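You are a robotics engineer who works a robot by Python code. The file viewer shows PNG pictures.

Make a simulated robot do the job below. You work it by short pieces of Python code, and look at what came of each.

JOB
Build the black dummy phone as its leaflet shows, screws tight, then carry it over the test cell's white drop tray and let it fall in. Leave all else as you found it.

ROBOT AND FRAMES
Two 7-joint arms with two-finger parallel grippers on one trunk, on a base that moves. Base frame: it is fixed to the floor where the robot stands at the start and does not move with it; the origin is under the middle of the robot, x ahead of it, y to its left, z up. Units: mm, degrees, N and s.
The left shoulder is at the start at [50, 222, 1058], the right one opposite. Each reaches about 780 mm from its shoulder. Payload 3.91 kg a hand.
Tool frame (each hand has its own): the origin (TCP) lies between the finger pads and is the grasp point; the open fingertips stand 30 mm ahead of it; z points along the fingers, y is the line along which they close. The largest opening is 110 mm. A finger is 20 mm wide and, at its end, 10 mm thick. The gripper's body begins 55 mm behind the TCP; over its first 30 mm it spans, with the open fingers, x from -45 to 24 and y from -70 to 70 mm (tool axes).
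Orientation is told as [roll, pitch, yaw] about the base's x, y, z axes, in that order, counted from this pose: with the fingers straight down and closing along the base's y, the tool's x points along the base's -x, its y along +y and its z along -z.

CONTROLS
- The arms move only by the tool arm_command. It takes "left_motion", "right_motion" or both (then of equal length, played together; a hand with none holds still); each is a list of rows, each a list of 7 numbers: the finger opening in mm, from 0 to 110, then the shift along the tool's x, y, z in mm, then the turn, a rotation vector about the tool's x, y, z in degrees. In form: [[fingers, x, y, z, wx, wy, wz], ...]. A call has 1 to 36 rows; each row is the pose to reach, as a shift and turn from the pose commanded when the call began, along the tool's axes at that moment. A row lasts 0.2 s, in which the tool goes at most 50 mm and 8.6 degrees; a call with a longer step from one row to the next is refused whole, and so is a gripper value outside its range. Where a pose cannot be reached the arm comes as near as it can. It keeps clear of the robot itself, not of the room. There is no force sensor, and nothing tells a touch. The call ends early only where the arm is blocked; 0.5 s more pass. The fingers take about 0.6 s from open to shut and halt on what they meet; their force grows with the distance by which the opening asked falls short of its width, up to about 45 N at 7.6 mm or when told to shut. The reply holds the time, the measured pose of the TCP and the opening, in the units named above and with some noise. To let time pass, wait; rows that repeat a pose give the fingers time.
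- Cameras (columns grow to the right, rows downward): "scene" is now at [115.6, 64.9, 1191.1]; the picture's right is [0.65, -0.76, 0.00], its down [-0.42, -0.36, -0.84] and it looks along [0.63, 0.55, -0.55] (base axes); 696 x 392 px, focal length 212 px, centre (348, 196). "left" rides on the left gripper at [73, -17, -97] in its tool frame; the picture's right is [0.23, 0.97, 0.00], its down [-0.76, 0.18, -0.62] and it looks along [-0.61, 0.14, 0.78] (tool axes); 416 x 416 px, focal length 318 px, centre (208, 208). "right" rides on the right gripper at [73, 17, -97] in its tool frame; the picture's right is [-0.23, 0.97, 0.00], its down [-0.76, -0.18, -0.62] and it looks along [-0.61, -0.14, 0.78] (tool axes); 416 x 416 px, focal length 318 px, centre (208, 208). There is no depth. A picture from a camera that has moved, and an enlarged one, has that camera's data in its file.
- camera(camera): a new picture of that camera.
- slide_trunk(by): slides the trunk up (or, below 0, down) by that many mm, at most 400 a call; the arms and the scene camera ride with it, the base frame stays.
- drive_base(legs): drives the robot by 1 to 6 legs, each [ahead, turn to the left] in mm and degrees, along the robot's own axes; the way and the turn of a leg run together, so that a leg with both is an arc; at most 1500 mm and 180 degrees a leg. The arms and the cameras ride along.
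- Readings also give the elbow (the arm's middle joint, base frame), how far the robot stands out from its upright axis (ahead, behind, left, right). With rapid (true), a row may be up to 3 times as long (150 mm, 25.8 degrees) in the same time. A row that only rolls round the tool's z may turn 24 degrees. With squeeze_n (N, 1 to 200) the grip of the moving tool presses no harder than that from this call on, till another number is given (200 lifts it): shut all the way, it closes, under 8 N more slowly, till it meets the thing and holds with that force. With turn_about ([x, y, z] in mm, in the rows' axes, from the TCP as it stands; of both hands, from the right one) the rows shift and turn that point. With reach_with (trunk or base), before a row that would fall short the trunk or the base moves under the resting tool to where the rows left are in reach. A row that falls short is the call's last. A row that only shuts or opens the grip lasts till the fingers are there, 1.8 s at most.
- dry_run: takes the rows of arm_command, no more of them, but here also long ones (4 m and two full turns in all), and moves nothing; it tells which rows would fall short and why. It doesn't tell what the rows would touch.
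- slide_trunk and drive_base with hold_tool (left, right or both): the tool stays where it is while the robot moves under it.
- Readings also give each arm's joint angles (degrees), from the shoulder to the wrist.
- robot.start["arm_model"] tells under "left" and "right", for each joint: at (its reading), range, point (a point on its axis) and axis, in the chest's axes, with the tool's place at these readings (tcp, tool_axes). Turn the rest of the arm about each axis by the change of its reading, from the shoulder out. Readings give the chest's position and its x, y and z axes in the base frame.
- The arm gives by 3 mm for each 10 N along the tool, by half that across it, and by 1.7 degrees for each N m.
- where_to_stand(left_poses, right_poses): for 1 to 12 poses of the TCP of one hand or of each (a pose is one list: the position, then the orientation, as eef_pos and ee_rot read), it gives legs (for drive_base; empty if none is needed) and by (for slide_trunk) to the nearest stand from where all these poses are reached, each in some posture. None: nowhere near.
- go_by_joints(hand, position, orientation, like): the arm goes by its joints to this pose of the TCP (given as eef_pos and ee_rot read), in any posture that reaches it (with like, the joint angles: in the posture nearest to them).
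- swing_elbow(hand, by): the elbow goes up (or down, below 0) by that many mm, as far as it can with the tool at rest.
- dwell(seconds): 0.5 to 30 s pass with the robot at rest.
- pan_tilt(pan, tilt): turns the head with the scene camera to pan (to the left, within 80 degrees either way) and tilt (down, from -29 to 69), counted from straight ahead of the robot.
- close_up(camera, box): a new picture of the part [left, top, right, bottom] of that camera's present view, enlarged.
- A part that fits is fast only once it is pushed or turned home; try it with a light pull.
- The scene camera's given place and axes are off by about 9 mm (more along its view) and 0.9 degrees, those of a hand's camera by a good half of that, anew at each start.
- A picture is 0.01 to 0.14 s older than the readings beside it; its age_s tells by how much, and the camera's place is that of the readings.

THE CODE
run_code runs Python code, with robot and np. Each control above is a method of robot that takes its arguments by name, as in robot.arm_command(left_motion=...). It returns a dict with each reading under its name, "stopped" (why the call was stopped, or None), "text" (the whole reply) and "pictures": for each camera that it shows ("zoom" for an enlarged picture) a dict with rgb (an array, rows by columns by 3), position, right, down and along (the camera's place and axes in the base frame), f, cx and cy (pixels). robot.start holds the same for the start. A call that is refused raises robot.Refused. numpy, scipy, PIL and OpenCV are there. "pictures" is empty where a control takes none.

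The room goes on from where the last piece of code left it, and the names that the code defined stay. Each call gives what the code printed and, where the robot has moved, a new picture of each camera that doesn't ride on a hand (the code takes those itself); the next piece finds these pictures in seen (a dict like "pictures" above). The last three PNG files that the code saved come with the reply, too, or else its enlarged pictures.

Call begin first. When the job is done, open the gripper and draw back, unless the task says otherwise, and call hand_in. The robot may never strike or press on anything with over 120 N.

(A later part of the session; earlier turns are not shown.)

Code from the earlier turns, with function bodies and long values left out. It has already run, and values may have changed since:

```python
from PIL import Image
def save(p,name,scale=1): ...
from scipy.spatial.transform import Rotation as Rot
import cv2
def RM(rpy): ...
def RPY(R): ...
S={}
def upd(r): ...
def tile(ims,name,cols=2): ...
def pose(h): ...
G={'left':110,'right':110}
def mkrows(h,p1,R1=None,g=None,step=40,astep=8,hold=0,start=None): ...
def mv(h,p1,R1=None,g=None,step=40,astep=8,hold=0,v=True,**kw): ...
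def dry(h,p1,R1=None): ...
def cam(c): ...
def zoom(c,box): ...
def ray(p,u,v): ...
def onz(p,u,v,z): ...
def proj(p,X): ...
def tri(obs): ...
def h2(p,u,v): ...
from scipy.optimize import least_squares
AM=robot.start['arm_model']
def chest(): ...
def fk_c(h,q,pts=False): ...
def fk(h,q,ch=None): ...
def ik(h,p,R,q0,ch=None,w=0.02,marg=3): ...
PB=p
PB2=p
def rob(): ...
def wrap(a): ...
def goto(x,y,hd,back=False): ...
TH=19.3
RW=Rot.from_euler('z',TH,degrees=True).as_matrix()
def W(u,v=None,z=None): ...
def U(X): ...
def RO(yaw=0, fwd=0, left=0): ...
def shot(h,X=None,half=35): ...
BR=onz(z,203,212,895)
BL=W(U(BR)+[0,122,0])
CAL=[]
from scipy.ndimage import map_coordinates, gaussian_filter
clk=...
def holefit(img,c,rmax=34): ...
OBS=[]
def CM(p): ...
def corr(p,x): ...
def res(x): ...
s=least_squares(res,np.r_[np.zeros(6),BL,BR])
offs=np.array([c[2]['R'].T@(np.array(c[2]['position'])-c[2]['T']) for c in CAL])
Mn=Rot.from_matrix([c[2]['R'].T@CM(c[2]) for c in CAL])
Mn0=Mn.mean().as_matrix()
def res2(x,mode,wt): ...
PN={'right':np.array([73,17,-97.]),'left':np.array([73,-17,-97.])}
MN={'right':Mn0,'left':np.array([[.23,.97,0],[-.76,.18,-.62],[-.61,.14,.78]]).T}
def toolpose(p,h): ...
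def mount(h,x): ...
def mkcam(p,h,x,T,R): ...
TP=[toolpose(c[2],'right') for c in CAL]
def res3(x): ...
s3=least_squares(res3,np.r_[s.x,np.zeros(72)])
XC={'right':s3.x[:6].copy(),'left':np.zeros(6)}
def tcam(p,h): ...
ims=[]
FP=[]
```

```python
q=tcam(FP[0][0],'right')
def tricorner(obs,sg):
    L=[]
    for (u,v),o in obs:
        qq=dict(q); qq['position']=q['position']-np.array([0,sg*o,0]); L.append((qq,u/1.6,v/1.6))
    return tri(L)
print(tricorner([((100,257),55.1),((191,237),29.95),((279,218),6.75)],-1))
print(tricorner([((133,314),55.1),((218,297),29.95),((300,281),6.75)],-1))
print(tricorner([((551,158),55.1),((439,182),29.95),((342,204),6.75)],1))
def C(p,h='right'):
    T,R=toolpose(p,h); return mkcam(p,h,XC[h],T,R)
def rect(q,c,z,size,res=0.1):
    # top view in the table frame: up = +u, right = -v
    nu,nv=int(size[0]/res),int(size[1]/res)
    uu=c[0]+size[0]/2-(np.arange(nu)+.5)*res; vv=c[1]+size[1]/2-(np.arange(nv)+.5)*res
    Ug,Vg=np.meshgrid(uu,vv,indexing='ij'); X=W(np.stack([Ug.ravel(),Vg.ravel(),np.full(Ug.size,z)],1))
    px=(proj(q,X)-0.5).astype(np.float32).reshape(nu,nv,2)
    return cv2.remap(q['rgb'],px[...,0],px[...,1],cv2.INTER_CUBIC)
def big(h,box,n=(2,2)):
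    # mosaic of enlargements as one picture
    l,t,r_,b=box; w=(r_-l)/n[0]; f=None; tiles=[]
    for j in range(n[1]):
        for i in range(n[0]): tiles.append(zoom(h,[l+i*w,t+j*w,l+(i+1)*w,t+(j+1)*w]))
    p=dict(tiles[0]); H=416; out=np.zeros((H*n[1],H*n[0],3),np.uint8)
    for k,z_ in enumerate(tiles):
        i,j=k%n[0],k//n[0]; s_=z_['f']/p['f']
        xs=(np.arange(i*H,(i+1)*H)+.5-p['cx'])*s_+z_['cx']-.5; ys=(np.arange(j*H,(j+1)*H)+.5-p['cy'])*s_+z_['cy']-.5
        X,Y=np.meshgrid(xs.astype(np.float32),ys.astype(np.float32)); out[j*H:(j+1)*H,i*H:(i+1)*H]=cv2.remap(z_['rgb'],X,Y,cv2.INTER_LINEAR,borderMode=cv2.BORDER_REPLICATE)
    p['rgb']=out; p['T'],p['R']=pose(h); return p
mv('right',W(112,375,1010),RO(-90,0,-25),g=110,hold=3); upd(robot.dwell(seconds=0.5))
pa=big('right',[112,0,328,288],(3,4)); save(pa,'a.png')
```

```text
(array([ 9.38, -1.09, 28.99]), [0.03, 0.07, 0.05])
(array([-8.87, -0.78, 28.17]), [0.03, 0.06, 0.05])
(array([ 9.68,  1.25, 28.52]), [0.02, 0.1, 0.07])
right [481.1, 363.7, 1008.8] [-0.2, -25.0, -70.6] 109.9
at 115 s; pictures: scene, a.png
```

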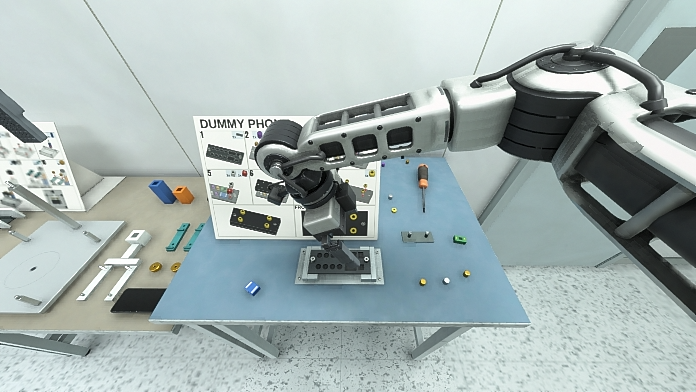

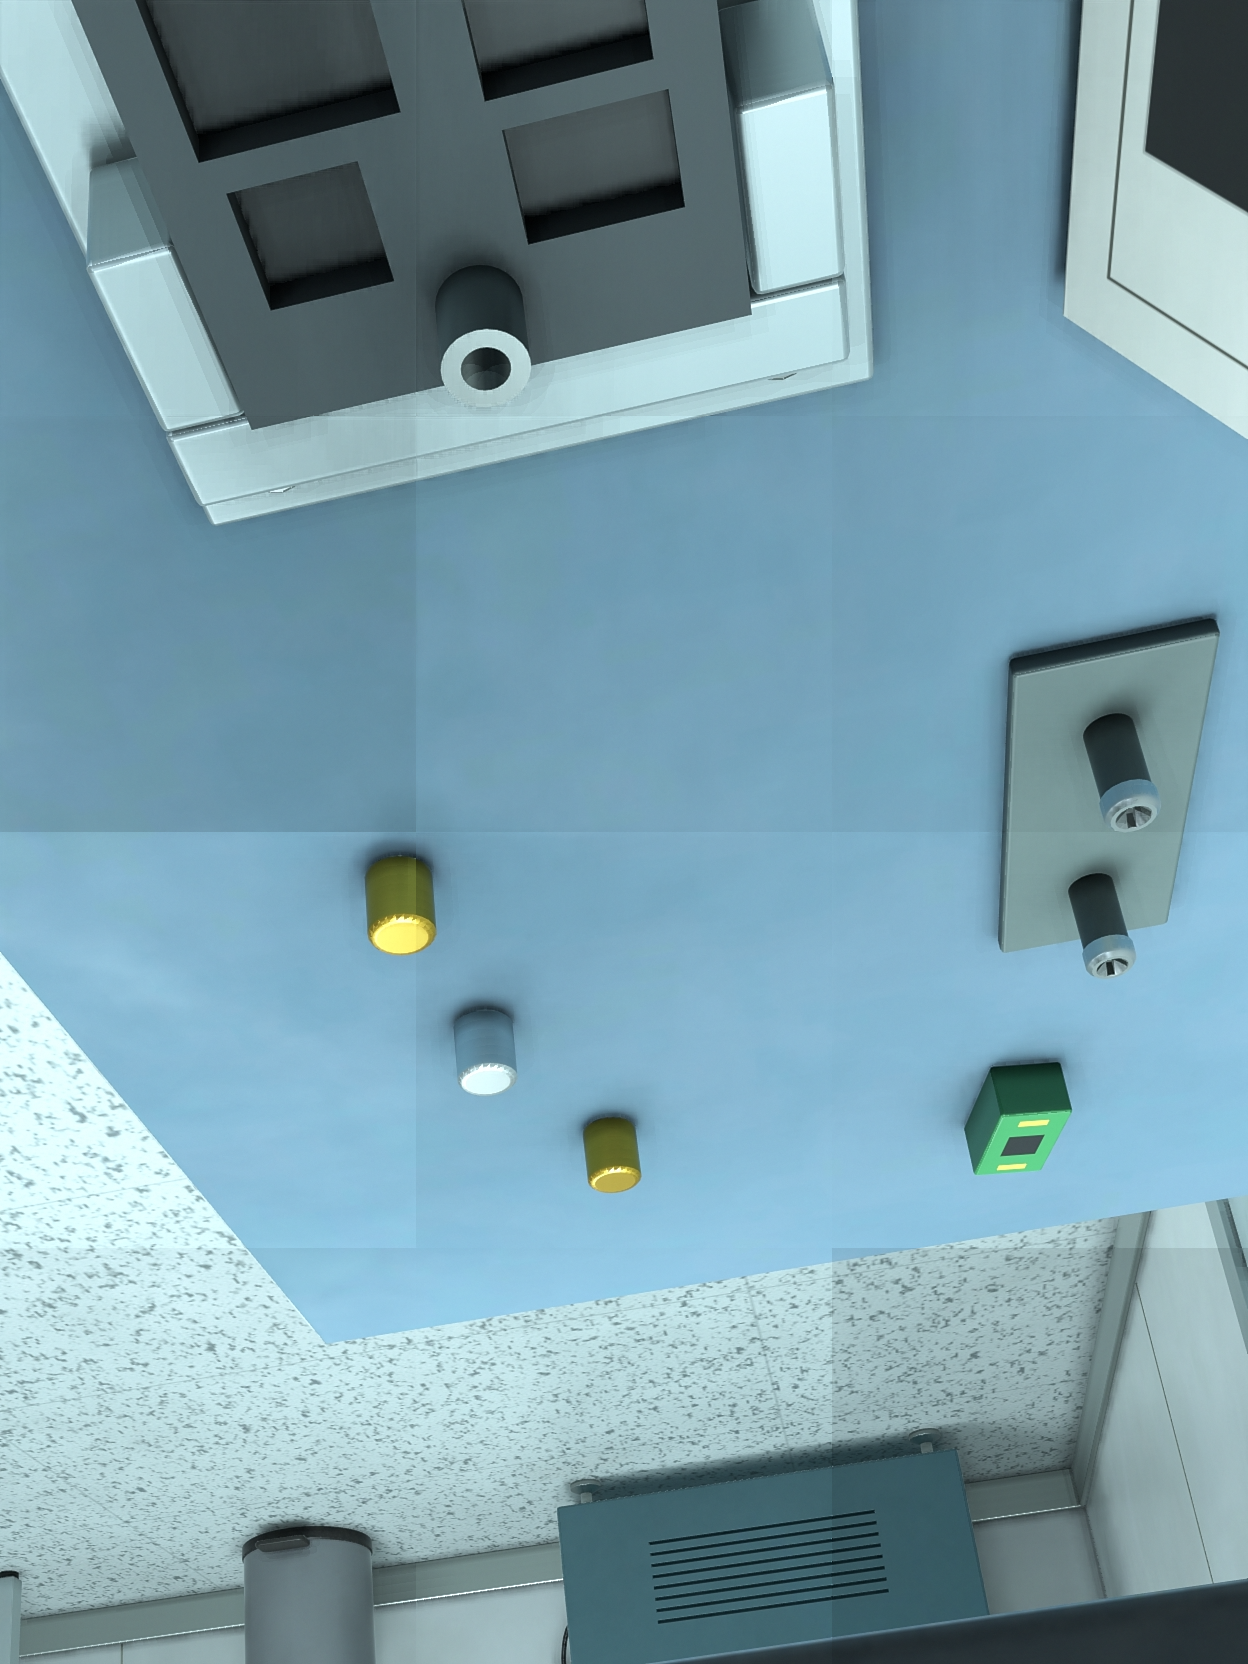

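```python
mv('right',W(105,400,1000),RO(-90,0,28),hold=3); upd(robot.dwell(seconds=0.5))
pb=big('right',[112,0,328,288],(3,4)); save(pb,'a.png'); print(U(C(pb)['position']))
```

```text
right [462.6, 382.3, 1000.3] [0.0, 27.8, -70.8] 109.9
[ 121.2   412.77 1104.75]
at 117 s; pictures: scene, a.png
```

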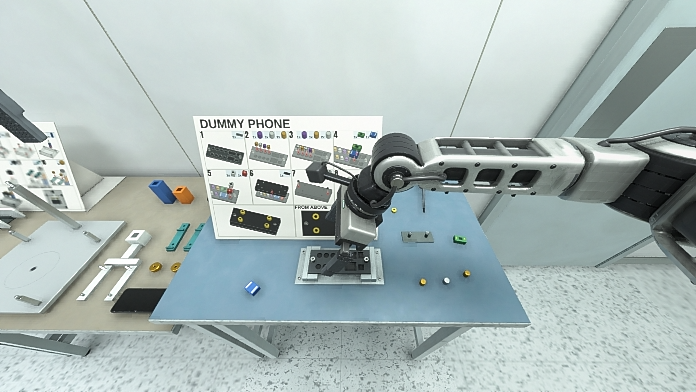

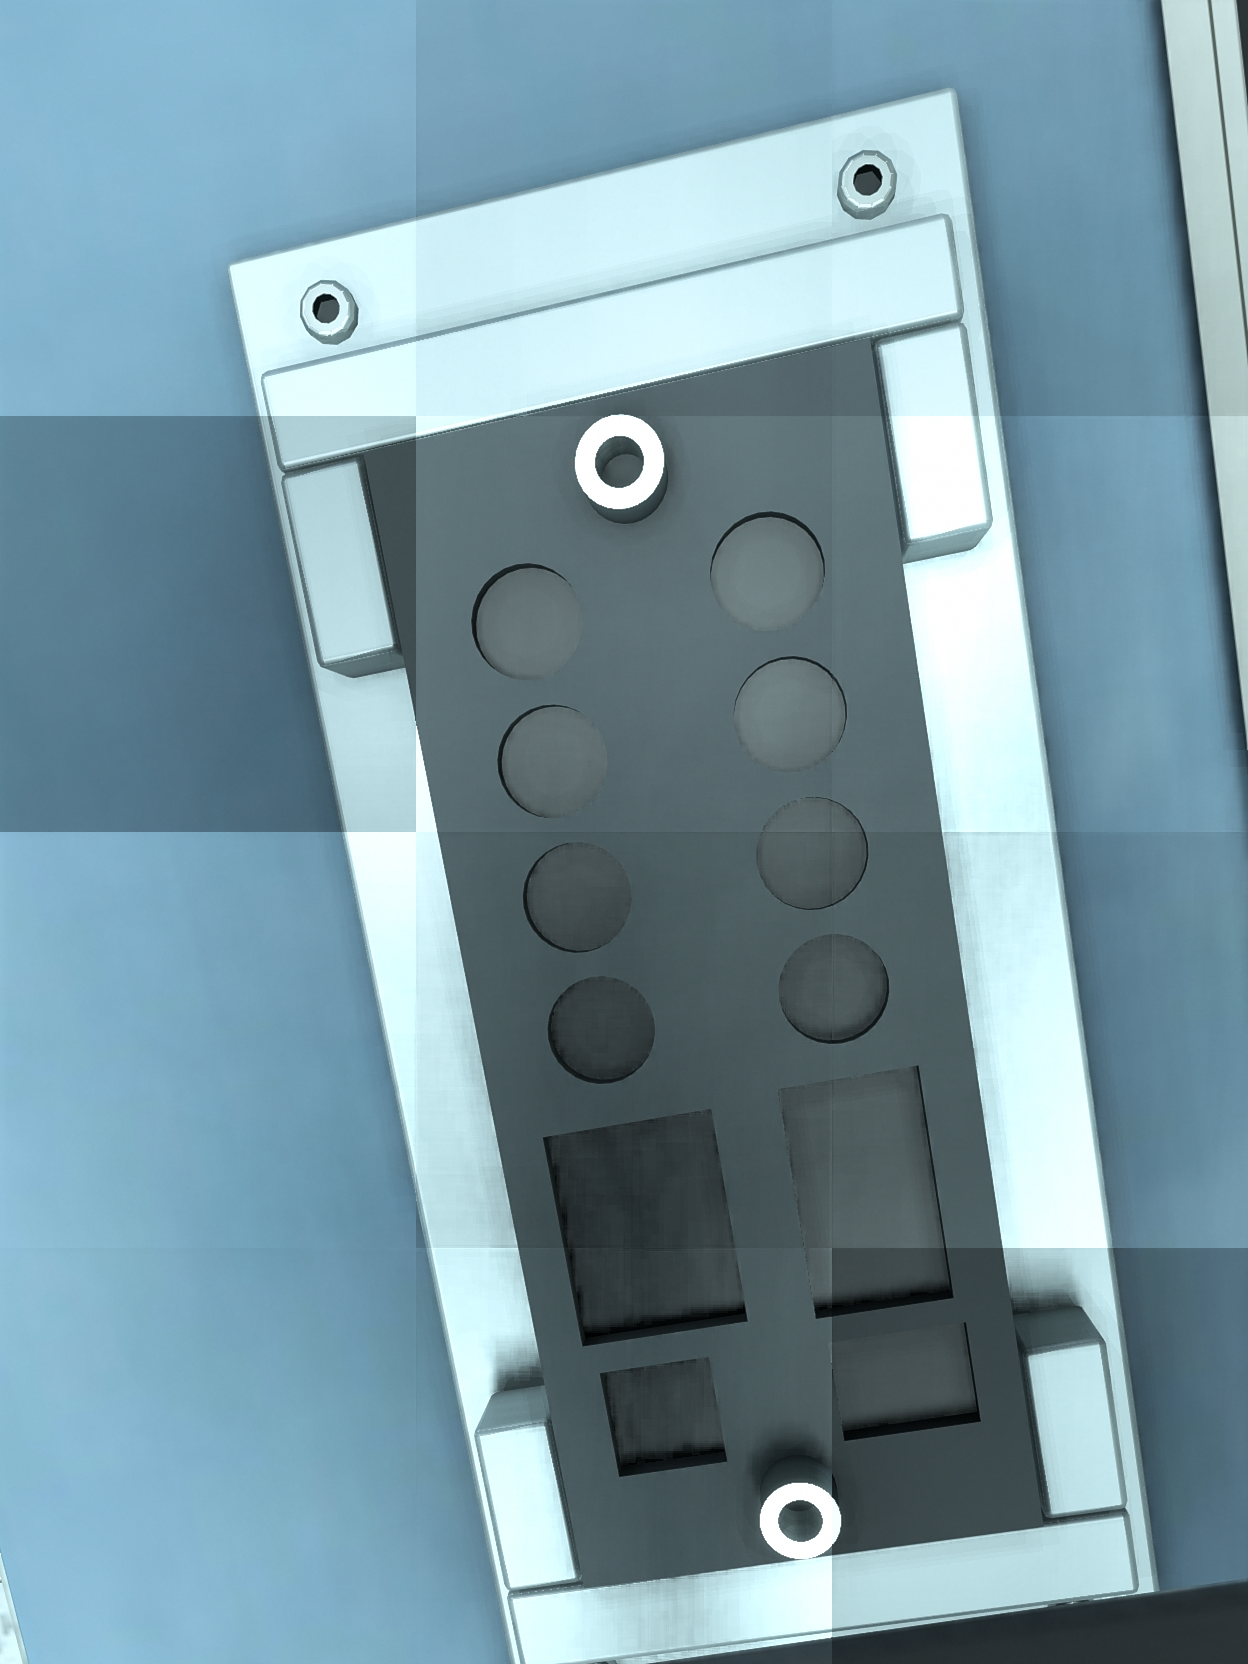

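```python
qa,qb=C(pa),C(pb)
def T2(n,a,b):
    X,e=tri([(qa,*a),(qb,*b)]); print(n,U(X),e); return U(X)
T2('bossR',(486,368.5),(800.5,1521))
T2('red c',(271,309.5),(619.5,1476)); T2('red c',(393,281),(727,1461)); T2('cam c',(528,243.5),(844.5,1440)); T2('cam c',(685,207),(980,1421))
T2('frame c',(252,429),(583,1583)); T2('frame c',(751,315),(1043,1523)); T2('blue',(199,161.5),(583,1345))
T2('red floor',(272,289),(619,1465))
T2('nest',(92,266),(479,1436))
zt=884
for n,pts in dict(frame=[(363,451),(871,338),(1043,1523),(583,1583)],blue=[(543,1137),(711,1109),(747,1321),(583,1345)],green=[(779,1090),(918.5,1066),(953,1297),(816,1318)],red=[(600.5,1373),(709,1357),(727,1461),(619.5,1476)],cam=[(829,1343),(965,1322),(980,1421),(844.5,1440)],near=[(527,621),(552.5,761),(577,897),(601,1029)],far=[(767.5,571),(790.5,713),(812,853),(833.5,988)],dia=[(472,621),(582.5,621),(710,571),(825,571)]).items():
    print(n,np.array([U(onz(qb,*p,zt))[:2] for p in pts]).round(2).tolist())
print('boss',U(onz(qb,619.5,462,894.3)),U(onz(qb,800.5,1521,894.3)),U(onz(qb,575,462,894.3)),U(onz(qb,664.5,462,894.3)),U(onz(qb,595,462,894.3)),U(onz(qb,644,462,894.3)))
print('plate',[U(onz(qb,*p,864)) for p in[(229,265),(956,88)]],[U(onz(qa,*p,864)) for p in[(213,524),(872,378)]])
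for zz in(872,874,876): print('gold top',zz,U(onz(qa,402,934,zz)),U(onz(qa,368,934,zz)),U(onz(qa,436.5,934,zz)))
```

```text
bossR [111.35 330.64 890.35] [0.24, 0.24]
red c [ 89.16 336.47 879.99] [0.24, 0.24]
red c [103.11 336.24 880.2 ] [0.2, 0.2]
cam c [118.26 336.46 880.11] [0.25, 0.25]
cam c [135.3  336.17 880.35] [0.32, 0.32]
frame c [ 81.92 323.43 881.5 ] [0.37, 0.37]
frame c [140.64 322.11 881.59] [0.26, 0.26]
blue [ 88.02 354.44 880.06] [0.22, 0.22]
red floor [ 89.26 337.01 877.36] [0.5, 0.5]
nest [ 71.14 343.29 874.92] [0.24, 0.24]
frame [[84.82, 464.4], [143.19, 463.04], [140.18, 323.13], [82.01, 324.51]]
blue [[88.86, 382.22], [109.65, 381.75], [109.03, 354.97], [88.39, 355.51]]
green [[118.08, 382.48], [134.76, 382.18], [134.11, 353.55], [117.4, 353.86]]
red [[89.82, 351.57], [103.55, 351.26], [103.22, 337.57], [89.49, 337.88]]
cam [[118.39, 350.45], [135.01, 350.2], [134.75, 337.46], [118.08, 337.83]]
near [[99.5, 441.93], [99.18, 425.83], [98.82, 409.79], [98.49, 393.81]]
far [[127.59, 441.31], [127.31, 425.35], [126.9, 409.22], [126.58, 393.23]]
dia [[93.2, 443.32], [105.82, 440.53], [121.21, 442.74], [133.92, 439.9]]
boss [113.79 454.55 894.3 ] [111.31 332.2  894.3 ] [109.07 455.63 894.3 ] [118.54 453.46 894.3 ] [111.2  455.15 894.3 ] [116.38 453.95 894.3 ]
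plate [array([ 69.93, 494.08, 864.  ]), array([159.47, 492.28, 864.  ])] [array([ 67.04, 296.55, 864.  ]), array([155.9 , 294.41, 864.  ])]
gold top 872 [ 67.28 208.79 872.  ] [ 61.69 210.76 872.  ] [ 72.98 206.77 872.  ]
gold top 874 [ 67.96 211.5  874.  ] [ 62.43 213.45 874.  ] [ 73.6 209.5 874. ]
gold top 876 [ 68.65 214.21 876.  ] [ 63.18 216.14 876.  ] [ 74.23 212.23 876.  ]
at 117 s; pictures: none, as the robot has not moved
```

```python
VIEWS=[c[2] for c in CAL]+[pa,pb]
OB=[(k//2,p,i,c) for k,(p,i,c) in enumerate(OBS)]
pairs=[((271,309.5),(619.5,1476)),((393,281),(727,1461)),((528,243.5),(844.5,1440)),((685,207),(980,1421)),((199,161.5),(583,1345))]
OB+=[(12,pa,1,holefit(pa['rgb'],(486,368.5))),(13,pb,1,holefit(pb['rgb'],(800,1521))),(13,pb,0,np.array([620,462.]))]
print(OB[-3][3],OB[-2][3])
X0=[s3.x[6:9],s3.x[9:12]]
for j,(a,b) in enumerate(pairs):
    OB+=[(12,pa,2+j,np.array(a)+.5),(13,pb,2+j,np.array(b)+.5)]; X0.append(tri([(qa,*a),(qb,*b)])[0])
def bundle(h,VIEWS,OB,X0,x0,prior_z=None,sig=0.07):
    TP=[toolpose(v,h) for v in VIEWS]; n=len(X0)
    def f(x):
        o=[]; E=x[6+3*n:].reshape(-1,6); Rs=Rot.from_rotvec(E[:,3:],degrees=True).as_matrix()
        for k,p,i,c in OB:
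            T,R=TP[k]; q=mkcam(p,h,x,T+E[k,:3],Rs[k]@R); X=x[6+3*i:9+3*i]
            o+=list((proj(q,X)-c)/p['f']*((X-q['position'])@q['along'])/sig)
        pr=[] if prior_z is None else [(mount(h,x)[0][2]-prior_z)/0.7]
        return np.r_[o,(E/[.5,.5,.5,.06,.06,.06]).ravel(),x[3:6]/0.5,x[:3]/[6,6,12],pr]
    s=least_squares(f,np.r_[x0,np.ravel(X0),np.zeros(6*len(VIEWS))])
    print(s.x[:6],mount(h,s.x)[0],round(s.cost*2,1),len(s.fun)-len(s.x),np.sqrt(np.diag(np.linalg.inv(s.jac.T@s.jac)))[:12]); print(U(s.x[6:6+3*n].reshape(-1,3))); return s
s4=bundle('right',VIEWS,OB,X0,XC['right']); print(s4.x[27:].reshape(-1,6))
```

```text
[485.9  368.85] [ 800.49 1521.05]
[ 3.63  2.05 17.23  0.13 -0.1  -0.2 ] [ 60.15  17.73 -84.8 ] 40.1 53 [0.49 0.62 0.79 0.1  0.14 0.16 0.26 0.3  0.87 0.25 0.26 0.88]
[[113.12 454.7  893.3 ]
 [111.19 332.56 893.31]
 [ 89.48 338.11 883.17]
 [103.13 337.93 883.35]
 [117.97 338.2  883.24]
 [134.64 337.96 883.42]
 [ 88.32 355.74 883.33]]
[[-0.33  0.47 -0.23  0.01  0.01 -0.02]
 [ 0.41  0.14  0.21 -0.01 -0.01  0.02]
 [-0.21  0.89 -0.24  0.04  0.01  0.01]
 [ 1.28 -0.07  0.77 -0.01 -0.04  0.03]
 [ 0.11 -0.14  0.11  0.02  0.   -0.04]
 [-0.64  0.17  0.05  0.    0.03  0.03]
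 [-0.33  0.14  0.08  0.    0.01  0.01]
 [ 0.09 -0.42 -0.41 -0.01  0.01 -0.01]
 [-0.03 -0.36 -0.24 -0.    0.    0.02]
 [ 0.2  -0.13 -0.16 -0.01 -0.01 -0.02]
 [ 0.01  0.17 -0.7  -0.02 -0.01 -0.07]
 [ 0.14  0.    0.62  0.03  0.01 -0.02]
 [-0.41 -0.48  0.16 -0.02  0.02 -0.  ]
 [-0.29 -0.38 -0.03 -0.01  0.    0.06]]
at 117 s; pictures: none, as the robot has not moved
```

```python
XC['right']=s4.x[:6].copy()
qb=C(pb); qb['position']=qb['position']+s4.x[27:].reshape(-1,6)[13,:3]
ZT=883.3; ZB=893.3
bl,br=U(onz(qb,620,462,ZB)),U(onz(qb,800.5,1521,ZB)); FC=(bl+br)/2; ang=np.degrees(np.arctan2(bl[0]-br[0],bl[1]-br[1])); print(FC,ang,np.linalg.norm(bl-br))
def toF(x,FC,ang):
    d=np.array(x)[...,:2]-FC[:2]; a=np.radians(ang); return np.stack([d@[np.cos(a),-np.sin(a)],d@[np.sin(a),np.cos(a)]],-1)
for n,pts in dict(frame=[(363,451),(871,338),(1043,1523),(583,1583)],blue=[(543,1137),(711,1109),(747,1321),(583,1345)],green=[(779,1090),(918.5,1066),(953,1297),(816,1318)],red=[(600.5,1373),(709,1357),(727,1461),(619.5,1476)],cam=[(829,1343),(965,1322),(980,1421),(844.5,1440)],near=[(527,621),(552.5,761),(577,897),(601,1029)],far=[(767.5,571),(790.5,713),(812,853),(833.5,988)]).items():
    print(n,toF([U(onz(qb,p[0]+.5,p[1]+.5,ZT)) for p in pts],FC,ang).round(2).tolist())
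a_,b_=C(dict(PB,T=np.array([398.6,-259.2,1200.0]),R=RM([-0.1,-0.2,160]))),C(dict(PB2,T=np.array([380.7,-300.4,1127.9]),R=RM([-0.1,-30,150.2])))
for n,x,y in[('padR',(482,412),(460,165)),('padL',(316,496),(297,280)),('knee',(350,356),(297,88)),('hip',(567,510),(565,273)),('bracket',(500,440),(484,190)),('plate',(500,541),(505,332))]:
    print(n,tri([(a_,x[0]/2,x[1]/2),(b_,y[0]/2,y[1]/2)]))
```

```text
[112.18 393.63 893.3 ] 0.989038274618775 122.16809956764604
frame [[-29.07, 70.19], [29.15, 70.06], [29.05, -69.51], [-28.97, -69.31]]
blue [[-23.34, -11.65], [-2.61, -11.69], [-2.67, -38.4], [-23.25, -38.28]]
green [[5.78, -10.79], [22.42, -10.74], [22.36, -39.3], [5.7, -39.33]]
red [[-21.74, -42.18], [-8.05, -42.21], [-8.1, -55.86], [-21.78, -55.83]]
cam [[6.76, -42.71], [23.33, -42.63], [23.34, -55.33], [6.7, -55.3]]
near [[-13.97, 48.1], [-13.96, 32.04], [-13.98, 16.04], [-13.98, 0.11]]
far [[14.04, 48.07], [14.1, 32.15], [14.02, 16.06], [14.03, 0.11]]
padR (array([  36.24, -115.41,  721.42]), [1.88, 1.88])
padL (array([ 41.5 , 121.08, 730.75]), [1.01, 1.01])
knee (array([ 58.11,  84.61, 466.37]), [1.22, 1.22])
hip (array([ -32.63, -165.07,  842.06]), [2.34, 2.34])
bracket (array([  -8.97, -112.68,  723.35]), [0.8, 0.8])
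plate (array([  24.42, -118.03,  903.2 ]), [7.43, 7.43])
at 117 s; pictures: none, as the robot has not moved
```

```python
mv('right',W(90,330,1120),RO(-60,10,0),v=False)
mv('right',W(90,300,1130),RO(25,35,0),hold=3); upd(robot.dwell(seconds=0.5)); l1=shot('right'); 
ZL={}
def zshot(h,X,half=35):
    p0=shot(h); u,v=proj(C(p0,h),X)
    if not(0<u<416 and 0<v<416): return None
    u=np.clip(u,half,416-half); v=np.clip(v,half,416-half)
    p=zoom(h,[u-half,v-half,u+half,v+half]); p['T'],p['R']=pose(h); return p
LC=[W(335,305,1140),W(335,714,1140),W(200,300,863),W(200,714,863)]
A=[zshot('right',X) for X in LC]
mv('right',W(60,440,1200),RO(5,25,0),hold=3); upd(robot.dwell(seconds=0.5)); l2=shot('right')
B=[zshot('right',X) for X in LC]
blank=np.zeros((416,416,3),np.uint8)
tile([p['rgb'] if p else blank for p in [l1]+A+[l2]+B],'a.png',5)
```

```text
right [484.6, 284.9, 1128.0] [-16.4, -31.6, 49.1] 109.9
right [408.2, 408.3, 1200.8] [-2.3, -24.9, 24.6] 109.9
at 125 s; pictures: scene
```

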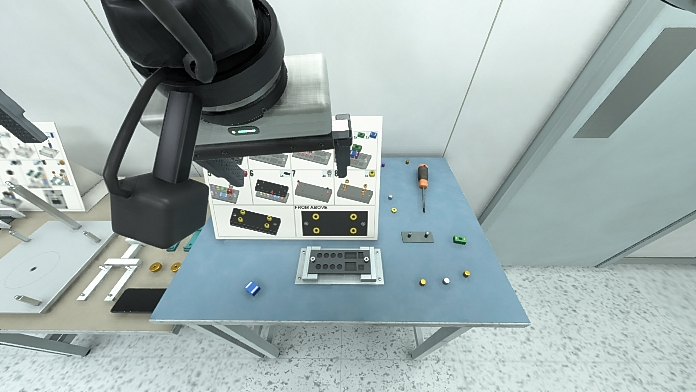

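```python
print([p is not None for p in A+B])
tile([p['rgb'] for p in [l1]+A+[l2]+B if p],'a.png',3)
```

```text
[True, False, False, False, True, False, True, False]
at 125 s; pictures: a.png
```

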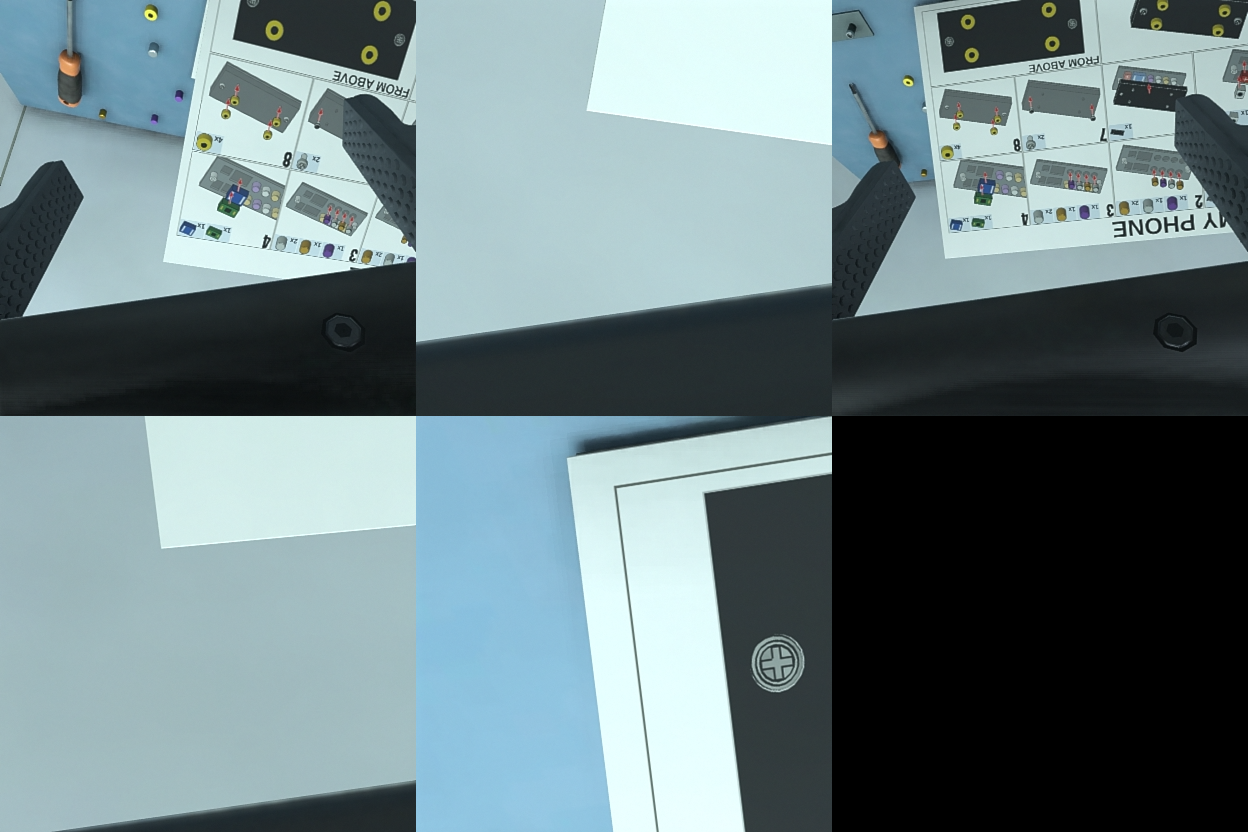

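```python
qa=C(pa); qa['position']=qa['position']+s4.x[27:].reshape(-1,6)[12,:3]
X,e=tri([(C(A[0]),587-416,110.5),(C(B[0]),161.5,548-416)]); LT=U(X); print(LT,e)
X,e=tri([(qa,1065,316),(C(B[2]),567.5-416,458-416)]); LB=U(X); print(LB,e)
print('lean',np.degrees(np.arctan2(LT[0]-LB[0],LT[2]-LB[2])))
print(U(onz(C(l1),295,279,LT[2])),U(onz(C(l2),1240-832,232,LT[2])))
print('gold',tri([(C(l1),102,114.5),(C(l2),924-832,173)]), 'ring',U(tri([(C(l1),151,14),(C(l2),908-832,81)])[0]))
mv('right',W(40,150,1240),RO(-60,0,0))
def ch(u,v,hd,z): return (W(u,v,z),Rot.from_euler('z',TH+hd,degrees=True).as_matrix())
lean=np.degrees(np.arctan2(LT[0]-LB[0],LT[2]-LB[2]))
for yaw in(90,):
  for side in (0,-20):
    R=RO(0,-lean)@Rot.from_euler('y',side,degrees=True).as_matrix()@Rot.from_euler('z',-yaw,degrees=True).as_matrix()
    for c in [(-170,376,0),(-170,500,0),(-170,500,20),(-170,500,35)]:
        q,e=ik('left',W(LT[0],510,LT[2]),R,S['left_joint angles'],ch(*c,1235)); print(yaw,side,c,R[:,2]@RW,q.round(0),round(e,1))
```

```text
[ 330.    295.86 1124.54] [0.12, 0.12]
[178.41 298.87 865.84] [0.51, 0.51]
lean 30.369152338457543
[ 319.85  436.85 1124.54] [ 337.16  645.59 1124.54]
gold (array([928.83, 285.25, 864.38]), [0.9, 0.9]) ring [278.44 238.98 863.87]
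right [485.1, 125.2, 1240.8] [-0.2, 0.2, -40.9] 109.9
90 0 (-170, 376, 0) [-0.51 -0.   -0.86] [-63. 144.  63.  84. -48.  85. -47.] 80.1
90 0 (-170, 500, 0) [-0.51 -0.   -0.86] [-63. 144.  66.  96. -46.  67. -36.] 138.2
90 0 (-170, 500, 20) [-0.51 -0.   -0.86] [-63. 144.  71. 110. -51.  47. -40.] 248.3
90 0 (-170, 500, 35) [-0.51 -0.   -0.86] [-63. 144.  74. 119. -54.  38. -44.] 328.2
90 -20 (-170, 376, 0) [-0.18 -0.   -0.98] [-63. 144.  66.  90. -61.  79. -43.] 46.8
90 -20 (-170, 500, 0) [-0.18 -0.   -0.98] [-63. 144.  69. 101. -62.  61. -31.] 112.4
90 -20 (-170, 500, 20) [-0.18 -0.   -0.98] [-63. 144.  71. 113. -66.  42. -37.] 222.5
90 -20 (-170, 500, 35) [-0.18 -0.   -0.98] [-63. 144.  74. 122. -69.  33. -42.] 302.7
at 127 s; pictures: scene
```

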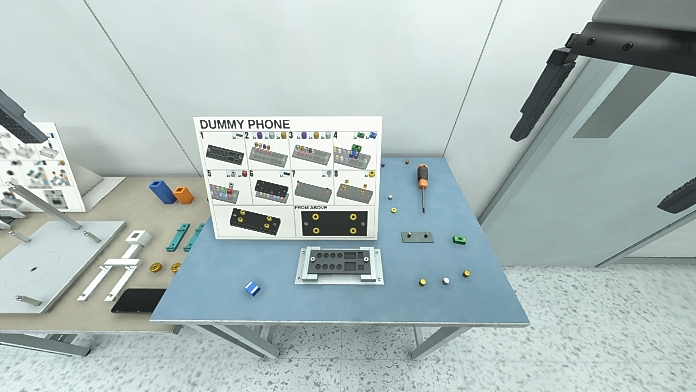

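```python
rng=np.random.default_rng(0)
def iks(h,p,R,c=None,n=25):
    rg=np.array(AM[h]['range']); out=[]
    for i in range(n):
        q,e=ik(h,p,R,rng.uniform(rg[:,0]*0.8+rg[:,1]*.2,rg[:,1]*.8+rg[:,0]*.2),c,w=0.002)
        if e<1: out.append((q,np.min(np.minimum(q-rg[:,0],rg[:,1]-q)),U(fk(h,q,c)[2][3])))
    return sorted(out,key=lambda x:-x[1])
for yaw in(90,-90):
    R=RO(yaw,-30.3)
    for c in [(-170,376,0),(-170,450,0)]:
        print(yaw,c)
        for q,m,el in iks('left',W(333,507,1124),R,ch(*c,1235))[:3]: print(q.round(0),round(m),el.round(0))
```

```text
90 (-170, 376, 0)
[ 108.    8. -127.   43.  142. -109.  118.] 6 [ 166.  622. 1318.]
[ 104.   10. -115.   43.  -49.  112.  -58.] 3 [ 169.  632. 1301.]
[ 104.   10. -115.   43.  -49.  112.  -58.] 3 [ 169.  632. 1301.]
90 (-170, 450, 0)
[ 105.   -5. -128.   30.  -33.  111.  -60.] 4 [ 168.  630. 1300.]
[ 104.   -5. -125.   30.  -36.  112.  -59.] 3 [ 169.  632. 1298.]
[ 104.   -5. -125.   30.  -36.  112.  -59.] 3 [ 169.  632. 1298.]
-90 (-170, 376, 0)
[ 107.    9. -123.   43.  138. -110.  -61.] 5 [ 167.  626. 1312.]
[ 104.   10. -115.   43.  -49.  112.  122.] 3 [ 169.  632. 1301.]
[ 104.   10. -115.   43.  -49.  112.  122.] 3 [ 169.  632. 1301.]
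-90 (-170, 450, 0)
[ 104.   -5. -125.   30.  144. -112.  -59.] 3 [ 169.  632. 1298.]
[ 104.   -5. -125.   30.  144. -112.  -59.] 3 [ 169.  632. 1298.]
[ 104.   -5. -125.   30.  -36.  112.  121.] 3 [ 169.  632. 1298.]
at 127 s; pictures: none, as the robot has not moved
```

```python
mv('right',W(200,170,1150),RO(-90,0,20),hold=3); upd(robot.dwell(seconds=0.5))
m1=big('right',[0,0,416,277.33],(3,2)); q=C(m1)
im=rect(q,(290,160),866,(580,340),0.5)
def grid(im,c,size,res,st=50):
    im=im.copy()
    for u in np.arange(np.ceil((c[0]-size[0]/2)/st)*st,c[0]+size[0]/2,st):
        y=int((c[0]+size[0]/2-u)/res); cv2.line(im,(0,y),(12,y),(255,0,0)); cv2.putText(im,str(int(u)),(14,y+4),0,0.4,(255,0,0))
        for v in np.arange(np.ceil((c[1]-size[1]/2)/st)*st,c[1]+size[1]/2,st):
            x=int((c[1]+size[1]/2-v)/res); cv2.circle(im,(x,y),1,(255,0,0),-1)
    for v in np.arange(np.ceil((c[1]-size[1]/2)/st)*st,c[1]+size[1]/2,st):
        x=int((c[1]+size[1]/2-v)/res); cv2.putText(im,str(int(v)),(x-10,12),0,0.4,(255,0,0))
    return im
Image.fromarray(grid(im,(290,160),(580,340),0.5)).save('a.png'); save(m1,'b.png')
```

```text
right [629.0, 199.7, 1148.7] [0.1, 19.8, -70.6] 109.9
at 129 s; pictures: scene, a.png, b.png
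```

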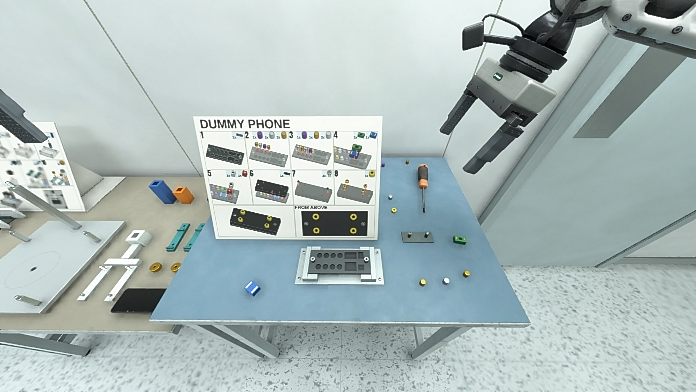

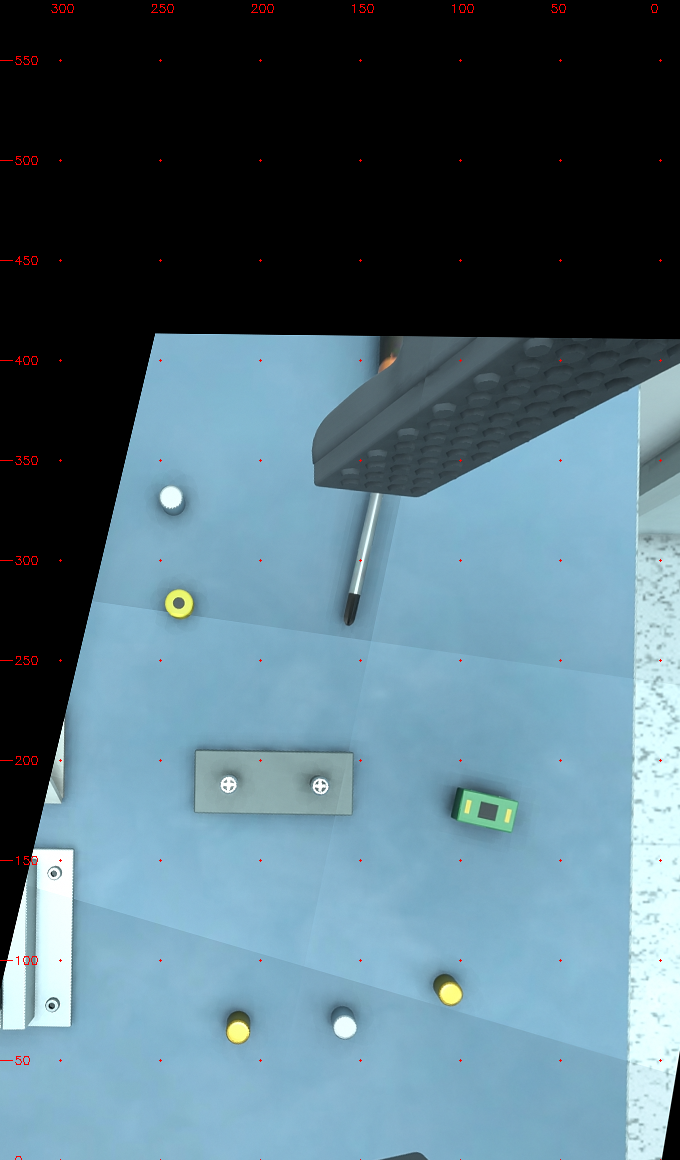

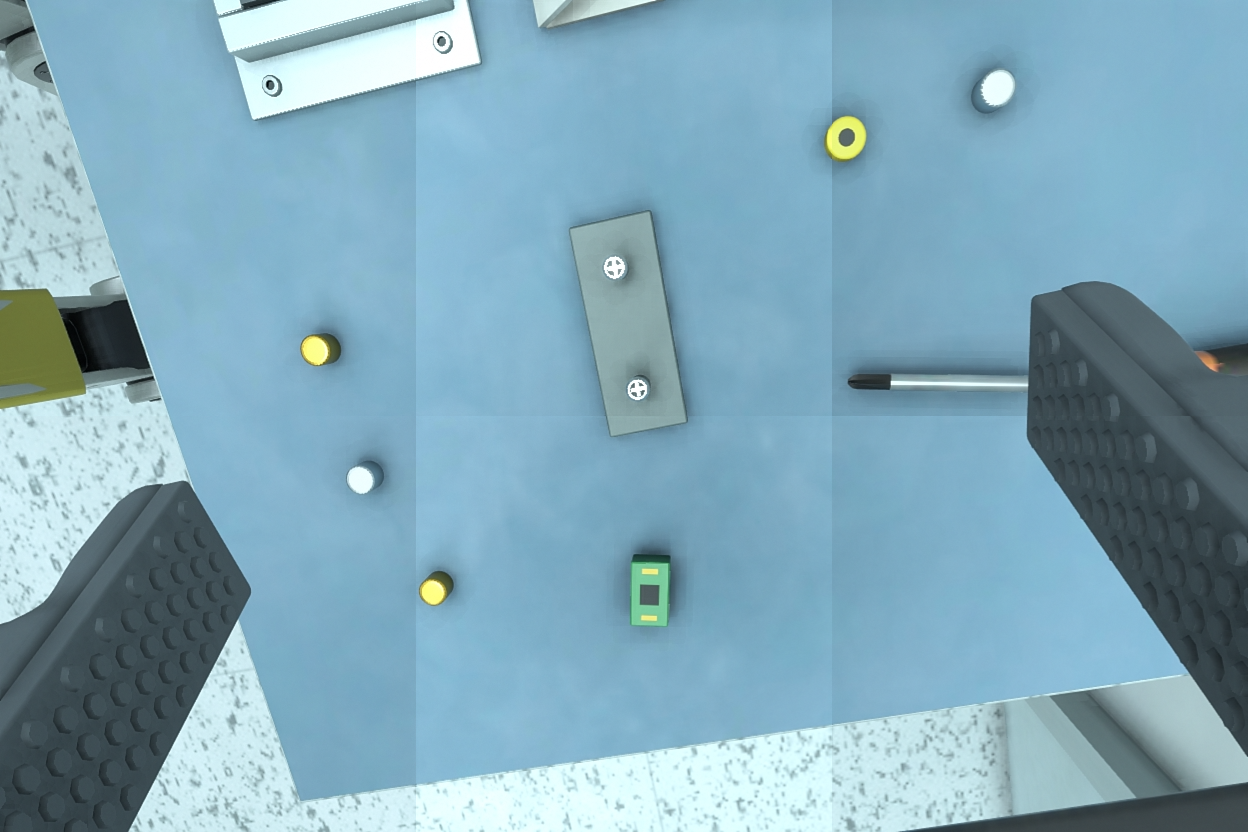

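```python
qm=C(m1)
for n,a,b in [('gold',(402,934),(318.5,350)),('grey',(487,1078),(362,479.5)),('gold2',(614,1179),(433,591)),('screwL',(1132,817),(614.5,268)),('screwR',(1110,967),(637.5,389.5)),('corner',(326,1343),(301,800)),('green',(1022,1145),(649.5,595)),('holder',(1003,950),(610,435.5)),('nestplate',(213,524),(253,119))]:
    X,e=tri([(qa,*a),(qm,*b)]); print(n,U(X),e)
def settle(t=0.5): return upd(robot.dwell(seconds=t))
mv('right',W(66,210,990),RO(-90),g=40)
mv('right',W(66,210,925),RO(-90),hold=2); settle()
p=zshot('right',W(66,210,870)); save(p,'a.png',2); save(shot('right'),'b.png',1.5); print(S['right_joint angles'])
```

```text
gold [ 67.84 210.65 873.24] [0.29, 0.29]
grey [ 69.85 158.34 873.1 ] [0.01, 0.01]
gold2 [ 85.98 107.05 873.46] [0.13, 0.13]
screwL [188.89 214.91 882.21] [0.05, 0.05]
screwR [188.1  171.06 882.15] [0.05, 0.05]
corner [-10.65  15.05 859.96] [0.29, 0.29]
green [175.38  88.14 873.14] [0.23, 0.23]
holder [172.4  154.33 863.85] [0.35, 0.35]
nestplate [ 66.17 295.61 863.51] [0.23, 0.23]
right [490.2, 190.0, 990.5] [-0.1, 0.2, -70.7] 39.4
right [489.0, 192.1, 925.0] [-0.2, 0.2, -70.7] 39.4
[85.6, 46.8, -111.9, 123.6, -107.0, 71.0, -10.4]
at 132 s; pictures: scene, a.png, b.png
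```

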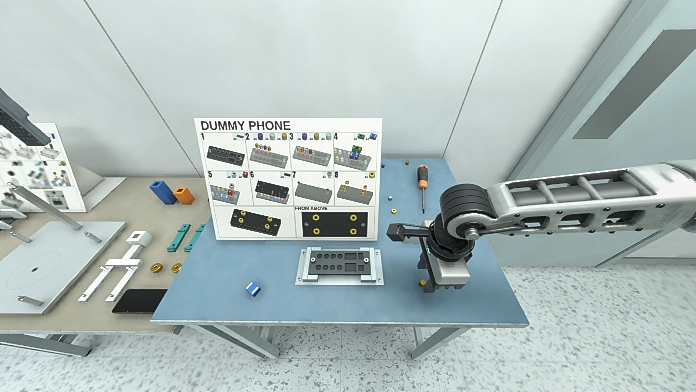

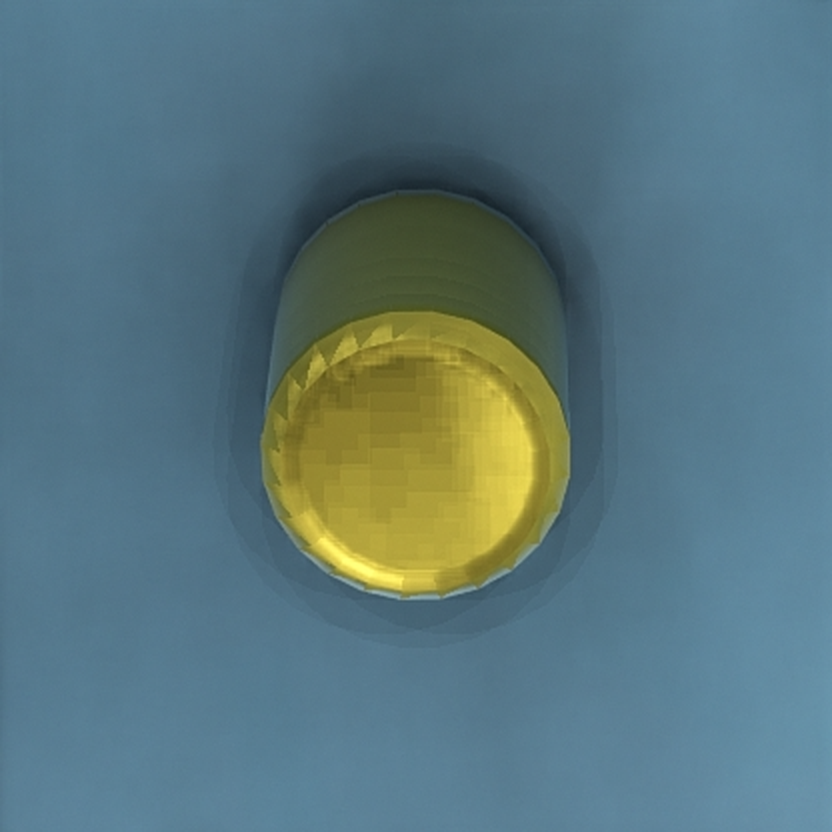

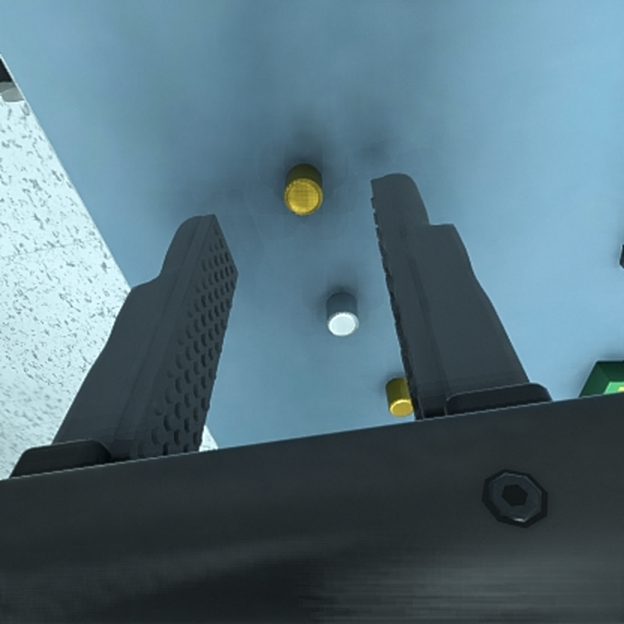

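```python
def circ(c,r,n=48,a0=0,a1=360):
    a=np.radians(np.linspace(a0,a1,n,endpoint=False)); N=np.stack([np.cos(a),np.sin(a),0*a],1); return np.array(c,float)+r*N,N
def rectm(c,ax,hx,hy,sp=1.0,inset=0.8):
    # horizontal rectangle, ax = angle (deg) of its x axis
    a=np.radians(ax); ex=np.array([np.cos(a),np.sin(a),0]); ey=np.array([-np.sin(a),np.cos(a),0]); P=[];N=[]
    for e,h_,f,g in((ex,hx,ey,hy),(-ex,hx,ey,hy),(ey,hy,ex,hx),(-ey,hy,ex,hx)):
        for t in np.arange(-g+inset,g-inset+1e-6,sp): P.append(np.array(c,float)+e*h_+f*t); N.append(e)
    return np.array(P),np.array(N)
def edgefit(q,P,N,pol=0,dof='xyz',coarse=2.0,zprior=1.0,centre=None,fine=(0.5,0.3,0.2),sig=1.0):
    img=np.log(q['rgb'].astype(float)+12); img=gaussian_filter(img,(sig,sig,0)); gy,gx=np.gradient(img,axis=(0,1))
    pol=np.broadcast_to(pol,len(P)); centre=P.mean(0) if centre is None else np.array(centre,float)
    pxmm=q['f']/((P.mean(0)-q['position'])@q['along']); H,Wd=img.shape[:2]
    def model(x):
        R=Rot.from_euler('z',x[3],degrees=True).as_matrix(); PP=(P-centre)@R.T+centre+x[:3]; NN=N@R.T
        a=proj(q,PP); t=proj(q,PP+0.1*np.cross([0,0,1.],NN))-a; n=np.stack([t[:,1],-t[:,0]],1); n/=np.linalg.norm(n,axis=1)[:,None]
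        n*=np.sign(((proj(q,PP+0.1*NN)-a)*n).sum(1))[:,None]; return a,n
    def strength(a,n,pl):
        g=np.stack([map_coordinates(gx[...,k],[a[...,1]-.5,a[...,0]-.5],order=1)*n[...,0]+map_coordinates(gy[...,k],[a[...,1]-.5,a[...,0]-.5],order=1)*n[...,1] for k in range(3)],-1)
        return np.where(pl==0,np.linalg.norm(g,axis=-1)/1.73,np.maximum(0,g.mean(-1)*pl))
    x=np.zeros(4)
    if coarse:
        best=-1
        for yw in ([0] if 'w' not in dof else np.arange(-4,4.1,2)):
            a,n=model(np.r_[0,0,0,yw]); st=max(1.5,0.12*pxmm); g=np.arange(-coarse*pxmm,coarse*pxmm+.1,st); sh=np.stack(np.meshgrid(g,g),-1).reshape(-1,2)
            sc=np.minimum(strength(a[None]+sh[:,None],n[None],pol[None]),0.05).mean(1); k=np.argmax(sc)
            if sc[k]>best:
                best=sc[k]; c0=proj(q,centre); x=np.r_[onz(q,*(c0+sh[k]),centre[2])-centre,yw]
    free=[i for i,c in enumerate('xyzw') if c in dof]
    for w in fine:
        a,n=model(x); ts=np.arange(-max(2,w*pxmm),max(2,w*pxmm)+.01,0.25); s_=strength(a[:,None]+ts[None,:,None]*n[:,None],n[:,None],pol[:,None]); k=s_.argmax(1); m=s_.max(1)
        ok=(m>0.008)&(k>0)&(k<len(ts)-1)&(a[:,0]>3)&(a[:,1]>3)&(a[:,0]<Wd-3)&(a[:,1]<H-3); tgt=a+ts[k][:,None]*n; wt=np.sqrt(np.minimum(m/0.04,1))
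        def f(y):
            xx=x.copy(); xx[free]=y; a2,_=model(xx); return np.r_[(((a2-tgt)*n).sum(1)*wt)[ok]/pxmm/0.06,xx[2]/zprior]
        s=least_squares(f,x[free],loss='soft_l1'); x[free]=s.x
    a,n=model(x); rms=np.sqrt(np.median(s.fun[:-1]**2))*0.06 if ok.any() else 9
    return x,dict(a=a,ok=ok,rms=round(float(rms),3),n=int(ok.sum()),of=len(P))
def draw(q,infos,sc=2,extra=()):
    im=cv2.resize(q['rgb'],None,fx=sc,fy=sc,interpolation=cv2.INTER_CUBIC)
    for I in infos:
        for (u,v),o in zip(I['a'],I['ok']): cv2.circle(im,(int(u*sc),int(v*sc)),1,(255,0,0) if o else (0,0,255),-1)
    for P in extra:
        for u,v in proj(q,np.atleast_2d(P)): cv2.circle(im,(int(u*sc),int(v*sc)),1,(0,255,0),-1)
    return im
def show(ims,name='a.png',cols=2): tile(ims,name,min(cols,len(ims)))
def slugmodel(q,top,r=6,H=13,ch=1):
    # top = centre of the top face; far half of the upper rim and near half of the lower rim make the outline, plus the near upper rim
    d=q['position']-top; az=np.degrees(np.arctan2(d[1],d[0]))
    P1,N1=circ(top-[0,0,ch],r,48); P2,N2=circ(top-[0,0,H-ch],r,16,az-70,az+70)
    return np.r_[P1,P2],np.r_[N1,N2]
q=C(p); top=W(67.8,210.6,873.1); P,N=slugmodel(q,top)
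for dof in('xy','xyz'):
    x,I=edgefit(q,P,N,dof=dof); print(x,U(top+x[:3]),I['rms'],I['n'])
show([draw(q,[I])]); print(U(q['T']))
```

```text
[-1.39 -1.99  0.    0.  ] [ 65.83 209.18 873.1 ] 0.066 52
[-1.44 -1.25  1.62  0.  ] [ 66.03 209.89 874.72] 0.033 54
[ 65.81 210.44 925.1 ]
at 132 s; pictures: a.png
```

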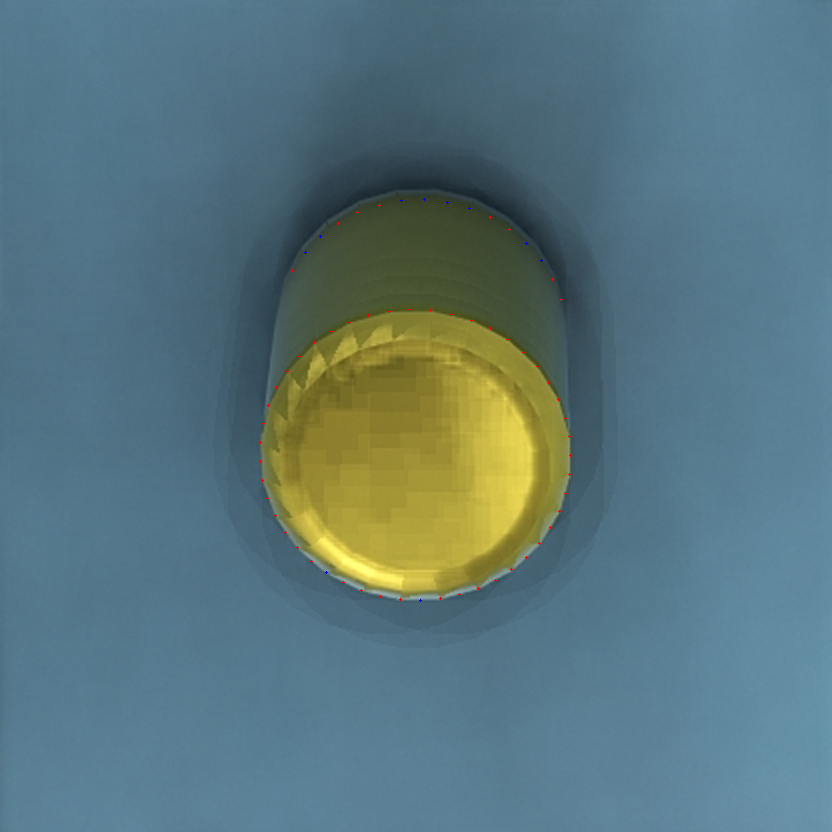

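```python
def rel(h,d=(0,0,0),dyaw=0,g=None,step=25,hold=1,astep=6,Rw=None,**kw):
    # d in base axes, from the commanded pose
    T,R=pose(h)
    if g is not None: G[h]=g
    dt=R.T@np.array(d,float); w=R.T@np.array([0,0,dyaw]) if Rw is None else R.T@np.array(Rw)
    n=int(max(1,np.ceil(np.linalg.norm(dt)/step),np.ceil(np.linalg.norm(w)/astep)))
    rows=[[float(G[h]),*(dt*k/n).tolist(),*(w*k/n).tolist()] for k in range(1,n+1)]
    return upd(robot.arm_command(**{h+'_motion':rows+[rows[-1]]*hold},**kw))
def grip(h,g,hold=2,**kw):
    G[h]=g; r=upd(robot.arm_command(**{h+'_motion':[[float(g),0,0,0,0,0,0]]*hold},**kw)); return S[h+'_opening']
def slugmodel(q,top,r=6,H=14,ch=1):
    d=q['position']-top; az=np.degrees(np.arctan2(d[1],d[0]))
    P1,N1=circ(top-[0,0,ch],r,48); P2,N2=circ(top-[0,0,H-ch],r,16,az-70,az+70)
    return np.r_[P1,P2],np.r_[N1,N2]
def findslug(X,coarse=4,h='right'):
    q=C(zshot(h,X-[0,0,5]),h); P,N=slugmodel(q,X); x,I=edgefit(q,P,N,dof='xyz',coarse=coarse,zprior=0.5); top=X+x[:3]
    t=q['R'].T@(top-q['T']); print('slug',U(top),'tool',t,I['rms'],I['n']); return top,t,q,I
top,t,q,I=findslug(W(66,209.7,873.8))
want=np.array([4.5,0,23.])
rel('right',q['R']@(t-want)+[0,0,10],g=26,hold=2)
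top,t,q,I=findslug(top,1.5); im1=draw(q,[I],1.5)
rel('right',q['R']@(t-want),step=5,hold=2)
top,t,q,I=findslug(top,1.5); im2=draw(q,[I],1.5)
print(grip('right',0,3))
rel('right',[0,0,30],step=15,hold=2)
T,R=pose('right'); q=C(zshot('right',T+R@(want+[0,0,6]))); P,N=slugmodel(q,q['T']+q['R']@want)
show([im1,im2,draw(q,[],1.5,[P])]); print(S['right_opening'])
```

```text
slug [ 66.03 209.87 874.68] tool [-0.79  0.31 50.42] 0.028 64
slug [ 66.86 210.33 874.81] tool [ 3.82 -0.06 33.08] 0.028 63
slug [ 67.35 210.62 874.47] tool [ 4.81 -0.21 23.55] 0.029 64
9.9
9.9
at 136 s; pictures: scene, a.png
```

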